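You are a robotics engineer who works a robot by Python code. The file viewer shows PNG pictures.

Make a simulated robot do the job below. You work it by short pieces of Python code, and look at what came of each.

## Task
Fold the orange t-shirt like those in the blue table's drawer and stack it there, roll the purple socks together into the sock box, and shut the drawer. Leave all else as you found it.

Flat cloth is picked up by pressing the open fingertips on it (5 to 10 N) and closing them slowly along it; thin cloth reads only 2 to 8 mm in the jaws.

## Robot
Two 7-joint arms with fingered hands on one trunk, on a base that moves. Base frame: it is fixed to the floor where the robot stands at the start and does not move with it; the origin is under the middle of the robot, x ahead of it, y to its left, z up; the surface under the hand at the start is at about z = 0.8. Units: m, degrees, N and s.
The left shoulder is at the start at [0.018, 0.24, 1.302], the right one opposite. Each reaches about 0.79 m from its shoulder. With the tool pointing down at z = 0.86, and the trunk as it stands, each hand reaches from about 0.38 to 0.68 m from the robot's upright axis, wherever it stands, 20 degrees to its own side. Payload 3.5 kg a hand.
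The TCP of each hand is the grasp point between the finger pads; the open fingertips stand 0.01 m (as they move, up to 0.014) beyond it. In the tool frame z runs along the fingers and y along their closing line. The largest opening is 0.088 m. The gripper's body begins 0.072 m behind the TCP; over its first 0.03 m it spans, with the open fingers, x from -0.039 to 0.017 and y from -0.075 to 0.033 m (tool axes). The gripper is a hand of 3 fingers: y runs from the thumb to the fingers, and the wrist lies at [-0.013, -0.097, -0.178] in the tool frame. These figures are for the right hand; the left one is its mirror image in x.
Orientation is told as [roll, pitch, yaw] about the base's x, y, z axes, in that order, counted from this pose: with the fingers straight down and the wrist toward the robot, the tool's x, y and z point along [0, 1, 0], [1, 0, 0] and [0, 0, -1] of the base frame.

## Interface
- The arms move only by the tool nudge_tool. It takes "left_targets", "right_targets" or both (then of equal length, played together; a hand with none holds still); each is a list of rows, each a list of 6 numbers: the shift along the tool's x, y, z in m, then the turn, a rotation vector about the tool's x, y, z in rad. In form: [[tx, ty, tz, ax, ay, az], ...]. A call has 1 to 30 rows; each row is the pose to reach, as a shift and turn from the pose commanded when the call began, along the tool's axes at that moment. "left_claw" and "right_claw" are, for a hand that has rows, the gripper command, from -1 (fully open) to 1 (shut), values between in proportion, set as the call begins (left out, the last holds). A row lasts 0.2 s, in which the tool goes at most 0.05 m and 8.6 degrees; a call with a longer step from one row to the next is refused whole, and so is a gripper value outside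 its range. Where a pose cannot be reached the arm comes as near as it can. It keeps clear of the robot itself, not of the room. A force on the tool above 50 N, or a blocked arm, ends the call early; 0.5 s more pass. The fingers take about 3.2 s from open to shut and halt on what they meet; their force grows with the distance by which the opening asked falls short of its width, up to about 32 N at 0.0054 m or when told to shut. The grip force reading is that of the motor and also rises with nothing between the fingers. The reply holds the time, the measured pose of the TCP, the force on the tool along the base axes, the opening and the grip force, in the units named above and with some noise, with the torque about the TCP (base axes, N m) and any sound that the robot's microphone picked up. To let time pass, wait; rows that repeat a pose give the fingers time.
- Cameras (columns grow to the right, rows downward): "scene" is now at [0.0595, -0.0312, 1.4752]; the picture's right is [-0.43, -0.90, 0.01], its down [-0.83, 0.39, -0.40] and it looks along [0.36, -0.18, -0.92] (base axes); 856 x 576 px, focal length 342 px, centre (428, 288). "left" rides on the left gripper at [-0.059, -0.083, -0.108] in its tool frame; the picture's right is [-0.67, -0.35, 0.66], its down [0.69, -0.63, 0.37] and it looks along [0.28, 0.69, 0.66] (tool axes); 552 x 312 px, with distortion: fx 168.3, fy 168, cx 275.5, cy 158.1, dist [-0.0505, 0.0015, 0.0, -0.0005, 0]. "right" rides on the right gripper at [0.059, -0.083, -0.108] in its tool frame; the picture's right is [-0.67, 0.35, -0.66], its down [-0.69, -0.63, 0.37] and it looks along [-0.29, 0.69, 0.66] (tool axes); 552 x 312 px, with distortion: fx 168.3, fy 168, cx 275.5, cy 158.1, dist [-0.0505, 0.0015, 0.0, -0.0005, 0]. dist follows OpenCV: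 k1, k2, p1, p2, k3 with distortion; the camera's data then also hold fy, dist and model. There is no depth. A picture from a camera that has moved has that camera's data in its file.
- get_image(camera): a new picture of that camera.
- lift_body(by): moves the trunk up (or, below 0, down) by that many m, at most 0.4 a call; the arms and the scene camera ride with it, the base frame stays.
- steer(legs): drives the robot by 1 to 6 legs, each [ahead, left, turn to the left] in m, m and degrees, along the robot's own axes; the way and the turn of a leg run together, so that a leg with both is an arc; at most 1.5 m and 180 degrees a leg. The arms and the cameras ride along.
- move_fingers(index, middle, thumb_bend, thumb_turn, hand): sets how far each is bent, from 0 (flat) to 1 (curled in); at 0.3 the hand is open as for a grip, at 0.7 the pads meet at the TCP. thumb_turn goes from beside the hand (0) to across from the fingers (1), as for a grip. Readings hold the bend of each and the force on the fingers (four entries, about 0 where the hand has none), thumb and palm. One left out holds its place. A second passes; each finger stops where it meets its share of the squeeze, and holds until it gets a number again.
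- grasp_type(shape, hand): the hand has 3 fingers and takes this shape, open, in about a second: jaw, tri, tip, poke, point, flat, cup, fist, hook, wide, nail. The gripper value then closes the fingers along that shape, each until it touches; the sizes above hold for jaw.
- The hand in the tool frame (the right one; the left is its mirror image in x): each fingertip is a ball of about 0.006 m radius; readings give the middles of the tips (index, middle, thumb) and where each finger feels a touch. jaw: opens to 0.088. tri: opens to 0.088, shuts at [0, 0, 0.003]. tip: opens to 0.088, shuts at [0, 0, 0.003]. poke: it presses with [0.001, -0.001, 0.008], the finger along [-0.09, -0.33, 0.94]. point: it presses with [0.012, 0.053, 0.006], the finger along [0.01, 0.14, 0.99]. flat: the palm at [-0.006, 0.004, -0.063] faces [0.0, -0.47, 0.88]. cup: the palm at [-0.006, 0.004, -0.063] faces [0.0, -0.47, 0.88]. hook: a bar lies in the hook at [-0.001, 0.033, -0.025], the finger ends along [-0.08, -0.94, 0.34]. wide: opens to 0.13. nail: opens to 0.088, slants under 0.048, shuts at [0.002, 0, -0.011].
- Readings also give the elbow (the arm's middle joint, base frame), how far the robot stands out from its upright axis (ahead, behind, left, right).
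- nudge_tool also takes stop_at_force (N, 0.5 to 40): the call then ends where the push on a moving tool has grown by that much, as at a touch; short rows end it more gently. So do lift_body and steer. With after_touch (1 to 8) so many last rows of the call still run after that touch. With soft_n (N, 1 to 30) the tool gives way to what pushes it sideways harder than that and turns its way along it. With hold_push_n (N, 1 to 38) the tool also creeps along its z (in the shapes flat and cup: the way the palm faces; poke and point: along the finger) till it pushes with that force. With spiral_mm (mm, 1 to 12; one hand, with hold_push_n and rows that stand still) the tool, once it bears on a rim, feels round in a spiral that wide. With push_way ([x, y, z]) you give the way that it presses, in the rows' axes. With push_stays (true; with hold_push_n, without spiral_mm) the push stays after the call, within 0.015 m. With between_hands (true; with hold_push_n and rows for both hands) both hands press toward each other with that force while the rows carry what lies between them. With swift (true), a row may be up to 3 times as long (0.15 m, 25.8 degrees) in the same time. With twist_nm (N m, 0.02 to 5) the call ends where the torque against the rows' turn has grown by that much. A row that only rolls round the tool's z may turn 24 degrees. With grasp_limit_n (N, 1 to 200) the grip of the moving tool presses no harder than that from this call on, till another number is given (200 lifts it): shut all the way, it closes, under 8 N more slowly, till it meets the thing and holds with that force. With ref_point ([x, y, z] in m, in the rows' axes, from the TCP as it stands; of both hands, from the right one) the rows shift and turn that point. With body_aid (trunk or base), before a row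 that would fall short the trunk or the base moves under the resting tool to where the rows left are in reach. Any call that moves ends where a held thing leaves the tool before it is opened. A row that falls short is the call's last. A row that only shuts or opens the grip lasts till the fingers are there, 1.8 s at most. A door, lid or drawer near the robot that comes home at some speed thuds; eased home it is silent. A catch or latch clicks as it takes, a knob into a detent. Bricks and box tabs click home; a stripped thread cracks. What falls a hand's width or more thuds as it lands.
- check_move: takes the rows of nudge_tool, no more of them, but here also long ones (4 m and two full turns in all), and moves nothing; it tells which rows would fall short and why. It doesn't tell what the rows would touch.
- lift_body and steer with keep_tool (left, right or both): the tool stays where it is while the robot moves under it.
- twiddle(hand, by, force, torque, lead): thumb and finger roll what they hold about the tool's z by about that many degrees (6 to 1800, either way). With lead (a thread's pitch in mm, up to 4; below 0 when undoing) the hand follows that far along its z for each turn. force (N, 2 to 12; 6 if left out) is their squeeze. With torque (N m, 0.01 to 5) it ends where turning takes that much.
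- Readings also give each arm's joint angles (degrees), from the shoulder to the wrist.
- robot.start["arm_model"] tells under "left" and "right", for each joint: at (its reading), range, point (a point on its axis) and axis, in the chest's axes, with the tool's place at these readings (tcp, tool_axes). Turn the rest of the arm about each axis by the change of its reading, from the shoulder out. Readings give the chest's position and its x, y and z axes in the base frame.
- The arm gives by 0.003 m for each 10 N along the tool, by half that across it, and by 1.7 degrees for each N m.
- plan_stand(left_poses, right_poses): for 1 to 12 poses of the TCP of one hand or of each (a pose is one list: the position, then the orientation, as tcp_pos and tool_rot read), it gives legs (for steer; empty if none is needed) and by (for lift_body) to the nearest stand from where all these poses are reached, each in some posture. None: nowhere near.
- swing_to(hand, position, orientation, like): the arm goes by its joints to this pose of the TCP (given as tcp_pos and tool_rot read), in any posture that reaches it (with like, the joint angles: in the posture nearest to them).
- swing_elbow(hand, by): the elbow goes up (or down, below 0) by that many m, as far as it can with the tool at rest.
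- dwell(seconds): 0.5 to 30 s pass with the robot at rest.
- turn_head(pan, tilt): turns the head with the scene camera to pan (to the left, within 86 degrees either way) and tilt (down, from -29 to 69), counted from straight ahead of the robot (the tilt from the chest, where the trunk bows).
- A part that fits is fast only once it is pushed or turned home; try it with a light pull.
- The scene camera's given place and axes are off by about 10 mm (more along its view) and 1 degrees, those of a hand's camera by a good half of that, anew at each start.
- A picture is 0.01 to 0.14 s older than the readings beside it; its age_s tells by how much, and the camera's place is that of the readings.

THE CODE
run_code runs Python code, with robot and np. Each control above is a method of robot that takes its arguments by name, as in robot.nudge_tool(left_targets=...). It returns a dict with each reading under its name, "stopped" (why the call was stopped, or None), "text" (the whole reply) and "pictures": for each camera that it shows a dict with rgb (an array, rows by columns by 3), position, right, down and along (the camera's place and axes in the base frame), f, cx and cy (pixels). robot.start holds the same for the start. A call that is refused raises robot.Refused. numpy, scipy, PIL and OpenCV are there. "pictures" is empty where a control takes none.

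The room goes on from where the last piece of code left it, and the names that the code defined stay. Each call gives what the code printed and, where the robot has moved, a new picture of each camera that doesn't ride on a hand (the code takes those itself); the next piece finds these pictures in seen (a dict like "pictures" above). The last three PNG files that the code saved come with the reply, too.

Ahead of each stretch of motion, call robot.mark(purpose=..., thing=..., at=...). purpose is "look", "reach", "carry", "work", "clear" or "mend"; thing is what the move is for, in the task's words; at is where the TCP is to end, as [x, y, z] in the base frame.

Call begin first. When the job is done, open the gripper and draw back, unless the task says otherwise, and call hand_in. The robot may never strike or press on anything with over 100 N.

Request:
begin()

```text
The code runs in /workdir/runs/start0.
time_s: 0.0
left_tcp_pos: [0.3412, -0.0308, 0.922]
left_tool_rot: [0.1, 0.1, 0.0]
left_force: [0.0, 0.0, 0.0]
left_moment: [0.0, 0.0, 0.0]
left_grip_width: 0.0876
left_grip_force: 0.2
left_shape: jaw
left_bend: [0.3, 0.3, 0.3, 0.97]
left_finger forces: [0.0, 0.0, 0.1, 0.0, 0.0, 0.1]
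left_fingertips: [[-0.0052, 0.0487, 0.0018], [0.0088, 0.0504, 0.003], [-0.0002, -0.0502, 0.0003]]
left_joint angles: [7.8, -4.9, -47.1, 106.8, 8.8, -108.3, 79.0]
left_elbow: [0.069, 0.192, 1.008]
right_tcp_pos: [0.3882, -0.4046, 0.8703]
right_tool_rot: [0.0, 0.1, 0.0]
right_force: [0.0, 0.0, 0.0]
right_moment: [0.0, 0.0, 0.0]
right_grip_width: 0.0876
right_grip_force: 0.0
right_shape: jaw
right_bend: [0.3, 0.3, 0.3, 0.97]
right_finger forces: [0.1, 0.0, 0.0, 0.0, 0.0, 0.0]
right_fingertips: [[0.0046, 0.0494, 0.0019], [-0.0091, 0.0508, 0.0031], [-0.0007, -0.0499, 0.0009]]
right_joint angles: [5.3, 69.6, -37.2, 103.0, 41.1, -41.5, 59.3]
right_elbow: [0.056, -0.516, 1.183]
trunk travel left (down, up): [-0.376, 0.079]
robot x, y, heading: [-0.0001, 0.0035, 0.0]
stands out: [0.45, 0.23, 0.3, 0.59]
chest position: [-0.0235, -0.0023, 1.3017]
chest axes: [[0.9998, 0.0, -0.0186], [0.0, 1.0, 0.0017], [0.0186, -0.0017, 0.9998]]
head pan, tilt: [-25.6, 65.5]
at 0 s; pictures: scene
```

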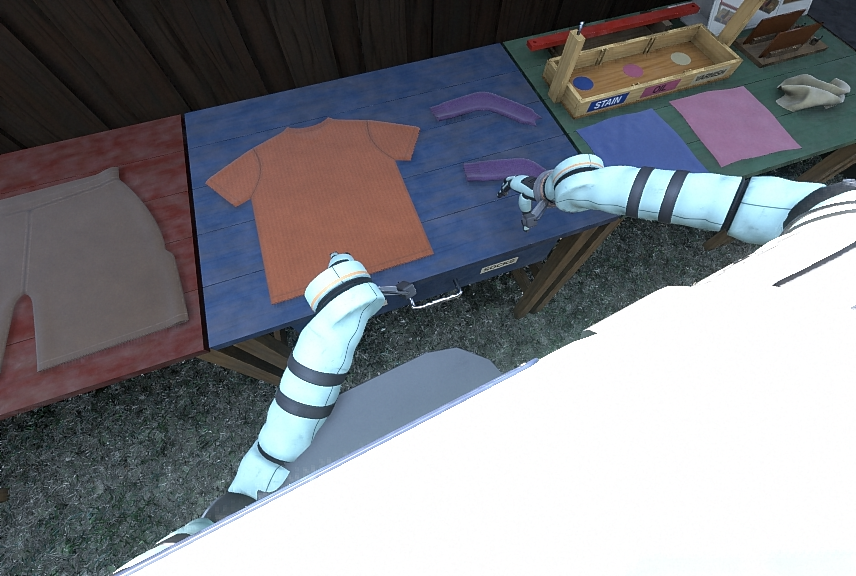

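```python
import numpy as np, cv2
from PIL import Image
print(robot.start.keys())
print(robot.start['text'])
print(robot.start['arm_model'])
for c in ['scene','left','right']:
    r=robot.get_image(camera=c)
    p=r['pictures'][c]
    print({k:v for k,v in p.items() if k!='rgb'})
    im=Image.fromarray(p['rgb'])
    im.resize((im.width*2,im.height*2),Image.LANCZOS).save(f'{c}0.png')
    globals()['P0_'+c]=p
```

```text
dict_keys(['stopped', 'text', 'time_s', 'left_tcp_pos', 'left_tool_rot', 'left_force', 'left_moment', 'left_grip_width', 'left_grip_force', 'left_shape', 'left_bend', 'left_finger forces', 'left_fingertips', 'left_joint angles', 'left_elbow', 'right_tcp_pos', 'right_tool_rot', 'right_force', 'right_moment', 'right_grip_width', 'right_grip_force', 'right_shape', 'right_bend', 'right_finger forces', 'right_fingertips', 'right_joint angles', 'right_elbow', 'trunk travel left (down, up)', 'robot x, y, heading', 'stands out', 'chest position', 'chest axes', 'head pan, tilt', 'pictures', 'arm_model'])
time_s: 0.0
left_tcp_pos: [0.3412, -0.0308, 0.922]
left_tool_rot: [0.1, 0.1, 0.0]
left_force: [0.0, 0.0, 0.0]
left_moment: [0.0, 0.0, 0.0]
left_grip_width: 0.0876
left_grip_force: 0.2
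left_shape: jaw
left_bend: [0.3, 0.3, 0.3, 0.97]
left_finger forces: [0.0, 0.0, 0.1, 0.0, 0.0, 0.1]
left_fingertips: [[-0.0052, 0.0487, 0.0018], [0.0088, 0.0504, 0.003], [-0.0002, -0.0502, 0.0003]]
left_joint angles: [7.8, -4.9, -47.1, 106.8, 8.8, -108.3, 79.0]
left_elbow: [0.069, 0.192, 1.008]
right_tcp_pos: [0.3882, -0.4046, 0.8703]
right_tool_rot: [0.0, 0.1, 0.0]
right_force: [0.0, 0.0, 0.0]
right_moment: [0.0, 0.0, 0.0]
right_grip_width: 0.0876
right_grip_force: 0.0
right_shape: jaw
right_bend: [0.3, 0.3, 0.3, 0.97]
right_finger forces: [0.1, 0.0, 0.0, 0.0, 0.0, 0.0]
right_fingertips: [[0.0046, 0.0494, 0.0019], [-0.0091, 0.0508, 0.0031], [-0.0007, -0.0499, 0.0009]]
right_joint angles: [5.3, 69.6, -37.2, 103.0, 41.1, -41.5, 59.3]
right_elbow: [0.056, -0.516, 1.183]
trunk travel left (down, up): [-0.376, 0.079]
robot x, y, heading: [-0.0001, 0.0035, 0.0]
stands out: [0.45, 0.23, 0.3, 0.59]
chest position: [-0.0235, -0.0023, 1.3017]
chest axes: [[0.9998, 0.0, -0.0186], [0.0, 1.0, 0.0017], [0.0186, -0.0017, 0.9998]]
head pan, tilt: [-25.6, 65.5]
{'left': {'at': [7.85, -4.88, -47.11, 106.83, 8.77, -108.26, 79.01], 'range': [[-66.0, 170.0], [-23.0, 147.0], [-147.0, 147.0], [2.0, 144.0], [-164.0, 164.0], [-164.0, 164.0], [-172.0, 172.0]], 'point': [[0.0389, 0.1753, 0.0009], [0.0416, 0.2426, 0.0009], [0.0531, 0.2345, -0.0883], [0.0984, 0.1938, -0.2922], [0.1596, 0.1212, -0.2789], [0.2708, -0.0145, -0.1953], [0.3047, -0.0146, -0.2386]], 'axis': [[0.0002, -0.9559, -0.2939], [0.9905, -0.0402, 0.1314], [-0.1274, 0.0894, 0.9878], [-0.7607, -0.6479, -0.0395], [-0.5723, 0.6982, -0.4301], [-0.9777, -0.165, -0.1298], [-0.6164, 0.0016, 0.7874]], 'slides': [False, False, False, False, False, False, False], 'tcp': [0.3709, -0.0276, -0.3713], 'tool_axes': [[0.0003, 1.0, -0.0018], [0.9998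, -0.0003, 0.0184], [0.0184, -0.0018, -0.9998]]}, 'right': {'at': [5.35, 69.58, -37.19, 102.96, 41.07, -41.54, 59.32], 'range': [[-66.0, 170.0], [-23.0, 147.0], [-147.0, 147.0], [2.0, 144.0], [-164.0, 164.0], [-164.0, 164.0], [-172.0, 172.0]], 'point': [[0.0389, -0.1707, 0.0015], [0.0407, -0.2381, 0.0017], [0.0459, -0.3228, -0.0295], [0.0822, -0.5135, -0.1164], [0.1628, -0.4985, -0.1662], [0.3191, -0.4136, -0.2446], [0.3529, -0.4137, -0.2879]], 'axis': [[-0.0003, -0.9548, 0.2972], [-0.9956, -0.0277, -0.0898], [0.0571, -0.937, -0.3447], [0.5423, -0.2607, 0.7987], [0.8041, 0.4367, -0.4034], [0.8948, -0.4416, 0.0657], [0.6153, -0.003, -0.7883]], 'slides': [False, False, False, False, False, False, False], 'tcp': [0.4189, -0.4016, -0.4208], 'tool_axes': [[-0.0001, 1.0, -0.0038], [0.9999, 0.0001, 0.017], [0.017, -0.0038, -0.9998]]}}
{'position': array([ 0.0595, -0.0312,  1.4752]), 'right': array([-0.4321, -0.9018,  0.0065]), 'down': array([-0.828 ,  0.3939, -0.3991]), 'along': array([ 0.3574, -0.1778, -0.9169]), 'f': 341.5, 'cx': 428.0, 'cy': 288.0, 'age_s': 0.066}
{'position': array([ 0.2573, -0.0895,  1.0292]), 'right': array([-0.3496, -0.6684, -0.6566]), 'down': array([-0.6298,  0.6864, -0.3636]), 'along': array([ 0.6937,  0.2865, -0.6609]), 'f': 168.3, 'cx': 275.5, 'cy': 158.1, 'fy': 168.0, 'dist': array([-0.0505,  0.0015,  0.    , -0.0005,  0.    ]), 'model': 'radial', 'age_s': 0.077}
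{'position': array([ 0.3052, -0.3461,  0.9779]), 'right': array([ 0.3503, -0.6699,  0.6546]), 'down': array([-0.6304, -0.6855, -0.3641]), 'along': array([ 0.6927, -0.2851, -0.6625]), 'f': 168.3, 'cx': 275.5, 'cy': 158.1, 'fy': 168.0, 'dist': array([-0.0505,  0.0015,  0.    , -0.0005,  0.    ]), 'model': 'radial', 'age_s': 0.069}
at 0 s; pictures: scene0.png, left0.png, right0.png
```

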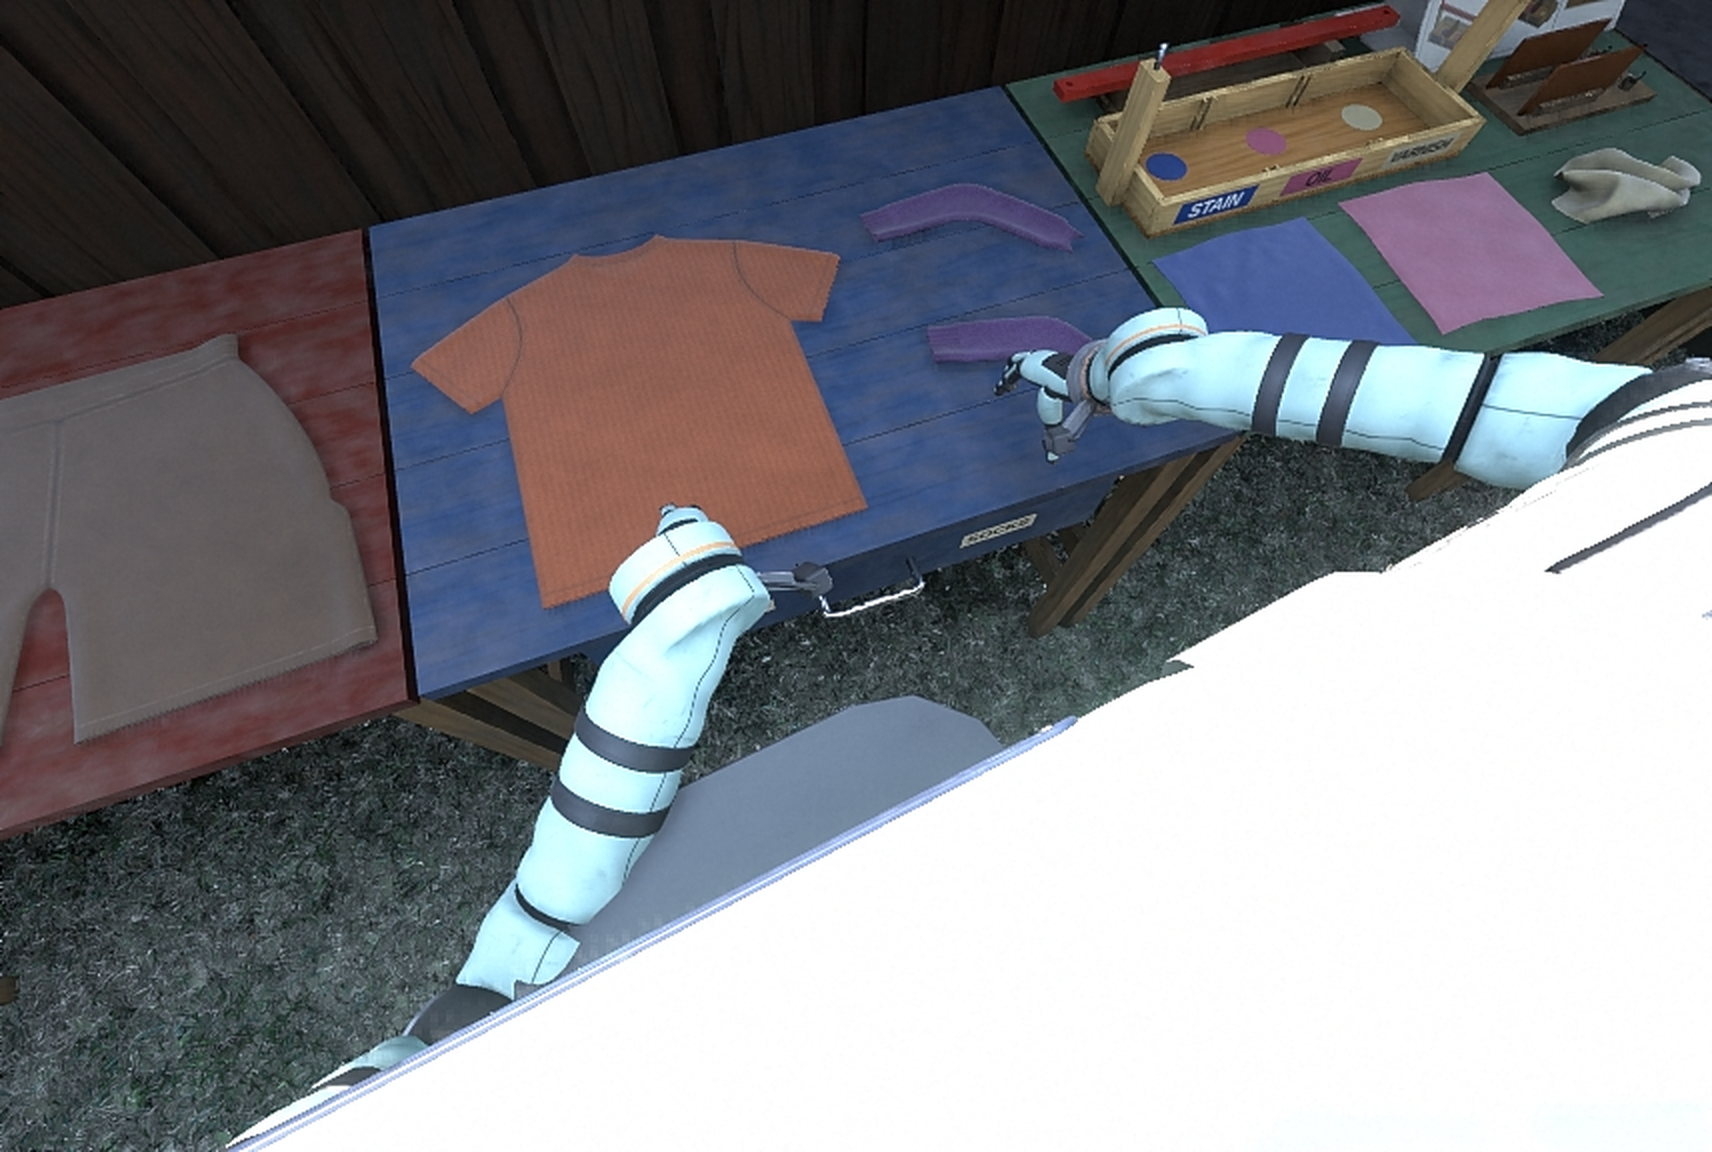

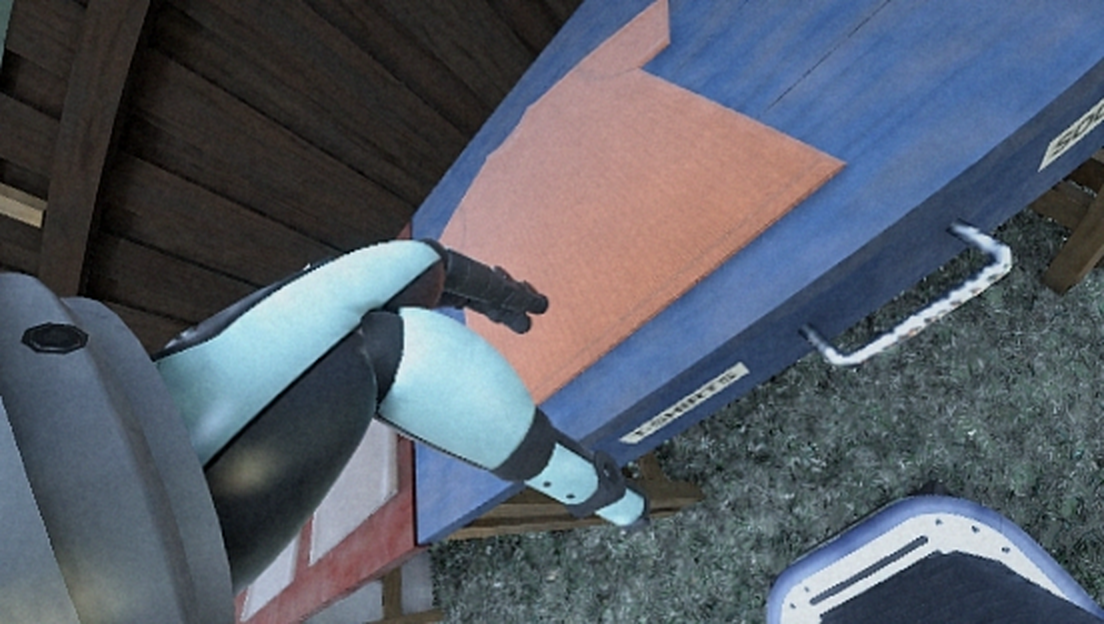

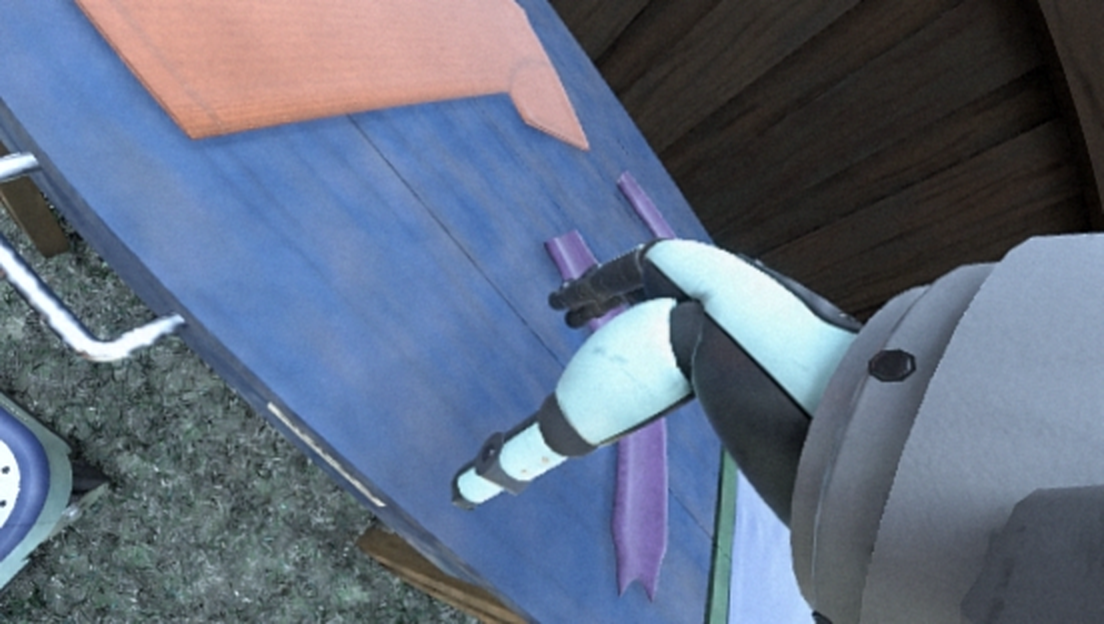

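```python
from scipy.spatial.transform import Rotation as Rot
def ray(p,u,v):
    if 'dist' in p:
        K=np.array([[p['f'],0,p['cx']],[0,p['fy'],p['cy']],[0,0,1]])
        xy=cv2.undistortPointsIter(np.array([[[u,v]]],float),K,np.array(p['dist'],float),None,None,(cv2.TERM_CRITERIA_COUNT,100,0))[0,0]
    else:
        xy=[(u-p['cx'])/p['f'],(v-p['cy'])/p['f']]
    d=xy[0]*np.array(p['right'])+xy[1]*np.array(p['down'])+np.array(p['along'])
    return np.array(p['position']),d/np.linalg.norm(d)
def onz(p,u,v,z):
    o,d=ray(p,u,v); return o+d*(z-o[2])/d[2]
def onx(p,u,v,x):
    o,d=ray(p,u,v); return o+d*(x-o[0])/d[0]
def proj(p,X):
    X=np.asarray(X,float)-np.array(p['position'])
    a=X@np.array(p['right']);b=X@np.array(p['down']);c=X@np.array(p['along'])
    x=a/c;y=b/c
    if 'dist' in p:
        k1,k2,p1,p2,k3=p['dist']; r2=x*x+y*y; f=1+k1*r2+k2*r2*r2+k3*r2**3
        x,y=x*f+2*p1*x*y+p2*(r2+2*x*x), y*f+p1*(r2+2*y*y)+2*p2*x*y
        bad=(c<=0)|(r2>7)
        return np.stack([np.where(bad,-1e4,x*p['f']+p['cx']),np.where(bad,-1e4,y*p['fy']+p['cy'])],-1)
    bad=c<=0
    return np.stack([np.where(bad,-1e4,x*p['f']+p['cx']),np.where(bad,-1e4,y*p['f']+p['cy'])],-1)
def tri(obs):
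    A=np.zeros((3,3));b=np.zeros(3);R=[]
    for p,u,v in obs:
        o,d=ray(p,u,v);M=np.eye(3)-np.outer(d,d);A+=M;b+=M@o;R.append((M,o))
    X=np.linalg.solve(A,b)
    return X.round(4),[round(float(np.linalg.norm(M@(X-o))),4) for M,o in R]
def ortho(p,z,xr=(0.25,1.0),yr=(-0.7,0.35),s=1400,name=None,grid=0.05):
    H=int((xr[1]-xr[0])*s);W=int((yr[1]-yr[0])*s)
    xs=xr[1]-np.arange(H)/s; ys=yr[1]-np.arange(W)/s
    X=np.stack([np.repeat(xs[:,None],W,1),np.repeat(ys[None],H,0),np.full((H,W),z)],-1)
    uv=proj(p,X).astype(np.float32)
    im=cv2.remap(p['rgb'],uv[...,0],uv[...,1],cv2.INTER_CUBIC)
    raw=im.copy()
    if grid:
        ov=im.copy()
        for x in np.arange(np.ceil(xr[0]/grid)*grid,xr[1],grid):
            r=int((xr[1]-x)*s);cv2.line(ov,(0,r),(W,r),(255,255,255),1);cv2.putText(im,f'{x:.2f}',(2,r-2),0,0.45,(255,255,0),1);cv2.putText(ov,f'{x:.2f}',(2,r-2),0,0.45,(255,255,0),1)
        for y in np.arange(np.ceil(yr[0]/grid)*grid,yr[1],grid):
            c=int((yr[1]-y)*s);cv2.line(ov,(c,0),(c,H),(255,255,255),1);cv2.putText(im,f'{y:.2f}',(c+2,12),0,0.45,(255,255,0),1);cv2.putText(ov,f'{y:.2f}',(c+2,12),0,0.45,(255,255,0),1)
        im=cv2.addWeighted(ov,0.25,im,0.75,0)
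    if name: Image.fromarray(im).save(name)
    return raw
def crop(p,box,k,name):
    im=Image.fromarray(p['rgb']).crop(box); im.resize((im.width*k,im.height*k),Image.BICUBIC).save(name)
S,L,R_=P0_scene,P0_left,P0_right
h=lambda p,u,v:(p,u/2-.25,v/2-.25)
print('hem right',tri([h(S,867,508),h(L,846,164),h(R_,190,138)]))
print('armpit r',tri([h(S,792,321),h(L,641,68),h(R_,510,94)]))
print('sleeve r',tri([h(S,823,321),h(L,670,43),h(R_,527,123)]))
print('sleeve r2',tri([h(S,840,256),h(R_,588,150)]))
print('handle right corner',tri([h(S,920,588),h(L,1005,262),h(R_,100,352)]))
print('handle right root',tri([h(S,911,561),h(L,955,229),h(R_,180,322)]))
print('handle left corner',tri([h(S,828,613),h(L,838,361)]))
print('handle left root',tri([h(L,806,330),h(R_,35,160)]))
print('table corner',tri([h(S,420,697),h(L,416,543)]))
ortho(S,0.8,name='o.png')
```

```text
hem right (array([ 0.3944, -0.2171,  0.805 ]), [0.0091, 0.007, 0.0036])
armpit r (array([ 0.6809, -0.2502,  0.8045]), [0.0091, 0.0064, 0.0035])
sleeve r (array([ 0.6614, -0.2849,  0.8075]), [0.0088, 0.0058, 0.004])
sleeve r2 (array([ 0.7635, -0.3502,  0.798 ]), [0.0026, 0.0026])
handle right corner (array([ 0.3133, -0.2479,  0.719 ]), [0.0087, 0.0075, 0.0064])
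handle right root (array([ 0.3491, -0.2554,  0.7172]), [0.0084, 0.0067, 0.0048])
handle left corner (array([ 0.3219, -0.131 ,  0.7382]), [0.0065, 0.0065])
handle left root (array([ 0.3635, -0.143 ,  0.7218]), [0.0038, 0.0038])
table corner (array([0.3994, 0.2909, 0.7937]), [0.0044, 0.0044])
at 0 s; pictures: o.png
```

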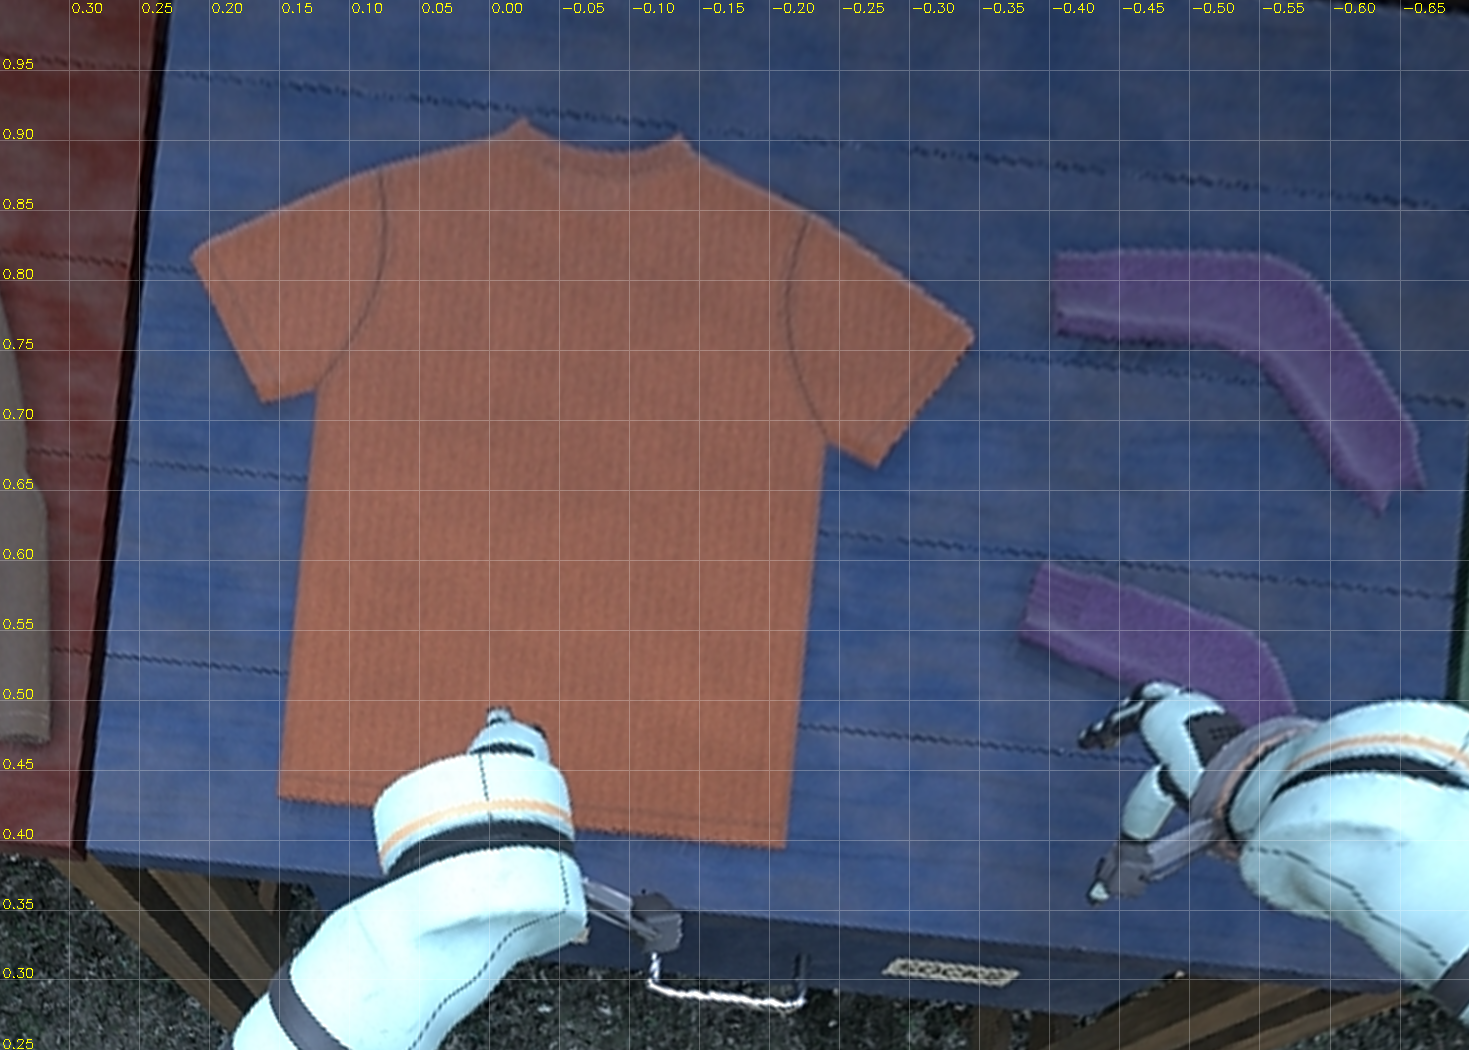

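```python
R0=np.array([[0,1,0],[1,0,0],[0,0,-1]],float).T
def Rt(rpy): return Rot.from_euler('xyz',rpy,degrees=True).as_matrix()@R0
def rpy_of(R): return Rot.from_matrix(R@R0.T).as_euler('xyz',degrees=True)
st=robot.start
def tips(st,hand):
    return np.array(st[hand+'_tcp_pos'])+np.array(st[hand+'_fingertips'])@Rt(st[hand+'_tool_rot']).T
print(proj(S,tips(st,'right')),proj(S,tips(st,'left')))
print(proj(R_,tips(st,'right'))*2,proj(L,tips(st,'left'))*2)
crop(S,(480,160,580,250),10,'c.png')
for pos in ([0.55,-0.2,0.81],[0.7,-0.2,0.81],[0.8,-0.2,0.81],[0.9,-0.2,0.81],[1.0,-0.2,0.81]):
    r=robot.plan_stand(right_poses=[pos+[0,0,0]])
    print(pos,r['text'])
print({k:v for k,v in r.items() if k!='text'})
```

```text
[[502.53856643 190.52100123]
 [507.41140087 188.31309292]
 [528.7918987  223.41254108]] [[350.74441988 258.67431864]
 [343.36556559 261.13086674]
 [367.92683167 304.93499048]]
[[571.13325383 303.83556707]
 [586.62462052 320.42797323]
 [492.41945116 491.6061992 ]] [[531.32948536 302.87152412]
 [515.3084865  319.55497682]
 [609.53595172 488.83083772]]
[0.55, -0.2, 0.81] legs: []
by: -0.1
[0.7, -0.2, 0.81] legs: [[0.075, 0.0, 0.0]]
by: -0.2
[0.8, -0.2, 0.81] legs: [[0.15, 0.0, 0.0]]
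by: -0.3
[0.9, -0.2, 0.81] legs: [[0.15, 0.0, 0.0], [0.0, 0.0, 15.0]]
by: -0.3
[1.0, -0.2, 0.81] legs: [[0.15, 0.0, 0.0], [0.0, 0.0, 60.0]]
by: -0.3
{'stopped': None, 'legs': [[0.15, 0.0, 0.0], [0.0, 0.0, 60.0]], 'by': -0.3, 'pictures': {}}
at 0 s; pictures: scene, c.png
```

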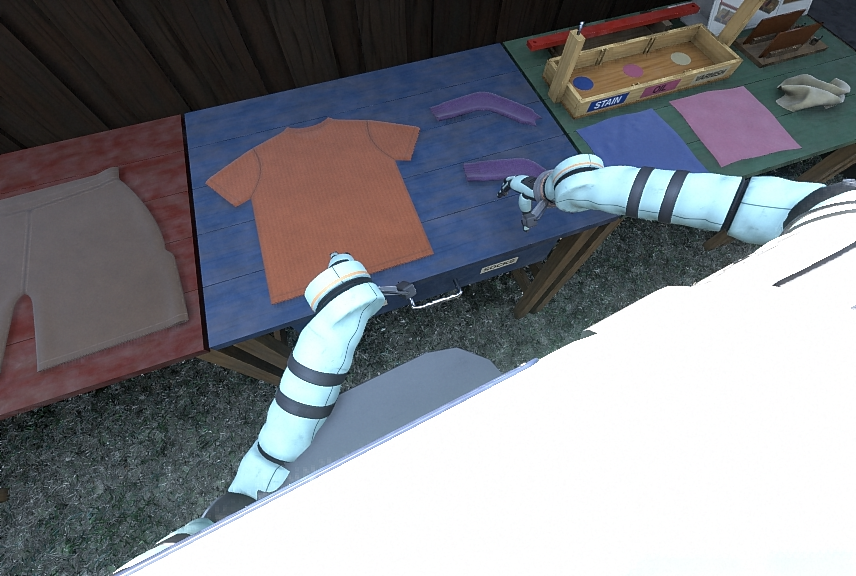

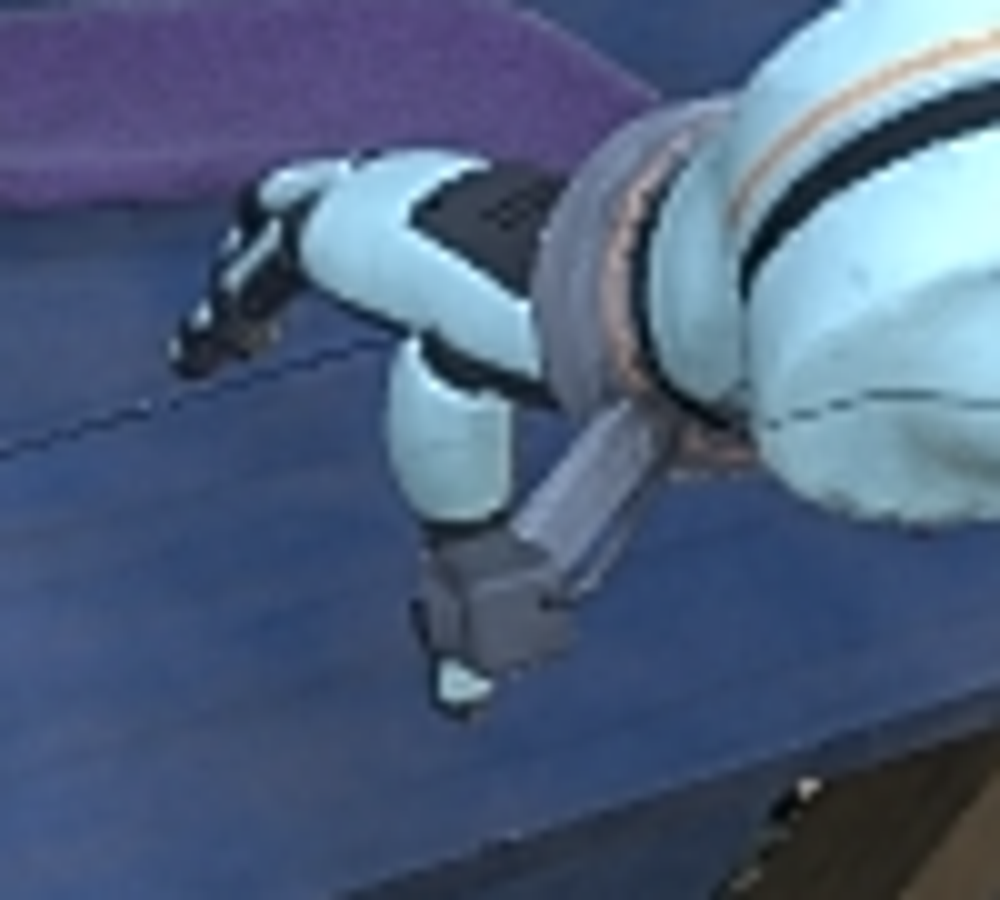

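```python
for rot in ([0,0,0],[0,-20,0],[0,-40,0]):
  for x in (0.65,0.7,0.75,0.8,0.85,0.9,0.95):
    r=robot.plan_stand(right_poses=[[x,-0.22,0.81]+rot])
    print(rot,x,r.get('legs'),r.get('by'))
def rows_to(cur_p,cur_R,poses):
    out=[]
    for p,R in poses:
        out.append([float(a) for a in list(cur_R.T@(np.array(p)-cur_p))+list(Rot.from_matrix(cur_R.T@R).as_rotvec())])
    return out
cp=np.array(st['right_tcp_pos']);cR=Rt(st['right_tool_rot'])
for x in (0.6,0.7,0.8,0.9):
    r=robot.check_move(right_targets=rows_to(cp,cR,[([x,-0.22,0.81],Rt([0,0,0]))]))
    print(x,r['text'])
```

```text
[0, 0, 0] 0.65 [] -0.3
[0, 0, 0] 0.7 [[0.075, 0.0, 0.0]] -0.2
[0, 0, 0] 0.75 [[0.075, 0.0, 0.0]] -0.3
[0, 0, 0] 0.8 [[0.15, 0.0, 0.0]] -0.3
[0, 0, 0] 0.85 [[0.15, 0.0, 0.0], [0.0, 0.0, 15.0]] -0.3
[0, 0, 0] 0.9 [[0.15, 0.0, 0.0], [0.0, 0.0, 15.0]] -0.3
[0, 0, 0] 0.95 [[0.15, 0.0, 0.0], [0.0, 0.0, 60.0]] -0.3
[0, -20, 0] 0.65 [] -0.2
[0, -20, 0] 0.7 [] -0.3
[0, -20, 0] 0.75 [[0.075, 0.0, 0.0]] -0.2
[0, -20, 0] 0.8 [[0.075, 0.0, 0.0]] -0.3
[0, -20, 0] 0.85 [[0.15, 0.0, 0.0]] -0.3
[0, -20, 0] 0.9 [[0.15, 0.0, 0.0]] -0.3
[0, -20, 0] 0.95 [[0.15, 0.0, 0.0], [0.0, 0.0, 15.0]] -0.3
[0, -40, 0] 0.65 [] -0.2
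[0, -40, 0] 0.7 [] -0.3
[0, -40, 0] 0.75 [] -0.3
[0, -40, 0] 0.8 [[0.075, 0.0, 0.0]] -0.3
[0, -40, 0] 0.85 [[0.075, 0.0, 0.0]] -0.3
[0, -40, 0] 0.9 [[0.15, 0.0, 0.0]] -0.3
[0, -40, 0] 0.95 [[0.15, 0.0, 0.0], [0.0, 0.0, 15.0]] -0.3
0.6 every row is in reach
right fingertips at the last pose, as now bent (base frame): [[0.648, -0.214, 0.81], [0.649, -0.228, 0.809], [0.549, -0.219, 0.811]]
0.7 right hand would fall short: row 1 (row 1: the arm is stretched; short by 0.081 m and 0.0 degrees; the last pose is in reach with the trunk moved by -0.2 m; with body_aid the robot looks for a place from which the rows are in reach)
right fingertips at the last pose, as now bent (base frame): [[0.748, -0.214, 0.81], [0.749, -0.228, 0.809], [0.649, -0.219, 0.81]]
0.8 right hand would fall short: row 1 (row 1: the arm is stretched; short by 0.182 m and 0.0 degrees; the last pose is in reach with the trunk moved by -0.35 m; with body_aid the robot looks for a place from which the rows are in reach)
right fingertips at the last pose, as now bent (base frame): [[0.848, -0.214, 0.81], [0.849, -0.228, 0.809], [0.749, -0.219, 0.811]]
0.9 right hand would fall short: row 1 (row 1: the arm is stretched; short by 0.283 m and 0.0 degrees; no clear posture reaches the last pose from here; it does with the base 0.2 m ahead and 0.0 to the left and the trunk moved by -0.3; with body_aid the robot looks for a place from which the rows are in reach)
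right fingertips at the last pose, as now bent (base frame): [[0.948, -0.214, 0.81], [0.949, -0.228, 0.809], [0.849, -0.219, 0.811]]
at 0 s; pictures: scene
```

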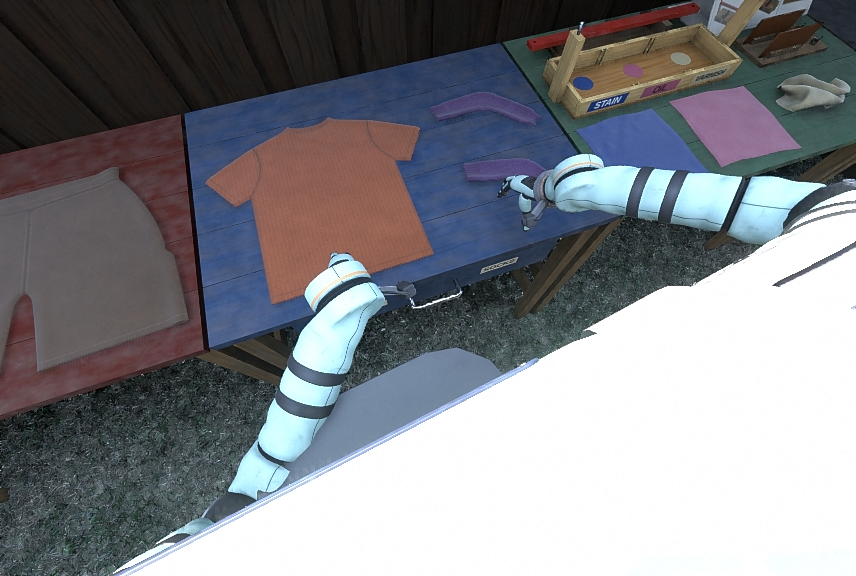

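```python
from scipy.optimize import least_squares
CAL={'scene':np.zeros(6),'left':np.zeros(6),'right':np.zeros(6)}
def fix(p,c):
    c=CAL[c] if isinstance(c,str) else c
    M=np.stack([p['right'],p['down'],p['along']],1)
    M2=M@Rot.from_rotvec(c[3:]).as_matrix()
    q=dict(p);q['position']=np.array(p['position'])+M@c[:3];q['right'],q['down'],q['along']=M2.T
    return q
def mark(p,box,k,name):
    im=np.array(Image.fromarray(p['rgb']).crop(box).resize(((box[2]-box[0])*k,(box[3]-box[1])*k),Image.BICUBIC))
    for u in range(-(-box[0]//20)*20,box[2],20):
        c=int((u-box[0]+.5)*k);cv2.line(im,(c,0),(c,8),(255,255,0),1);cv2.putText(im,str(u),(c-10,20),0,0.4,(255,255,0),1)
    for v in range(-(-box[1]//20)*20,box[3],20):
        r=int((v-box[1]+.5)*k);cv2.line(im,(0,r),(8,r),(255,255,0),1);cv2.putText(im,str(v),(10,r+4),0,0.4,(255,255,0),1)
    Image.fromarray(im).save(name)
mark(S,(190,80,590,360),4,'a.png');mark(L,(180,0,552,290),4,'b.png');mark(R_,(0,0,380,312),4,'c.png')
```

```text
at 0 s; pictures: a.png, b.png, c.png
```

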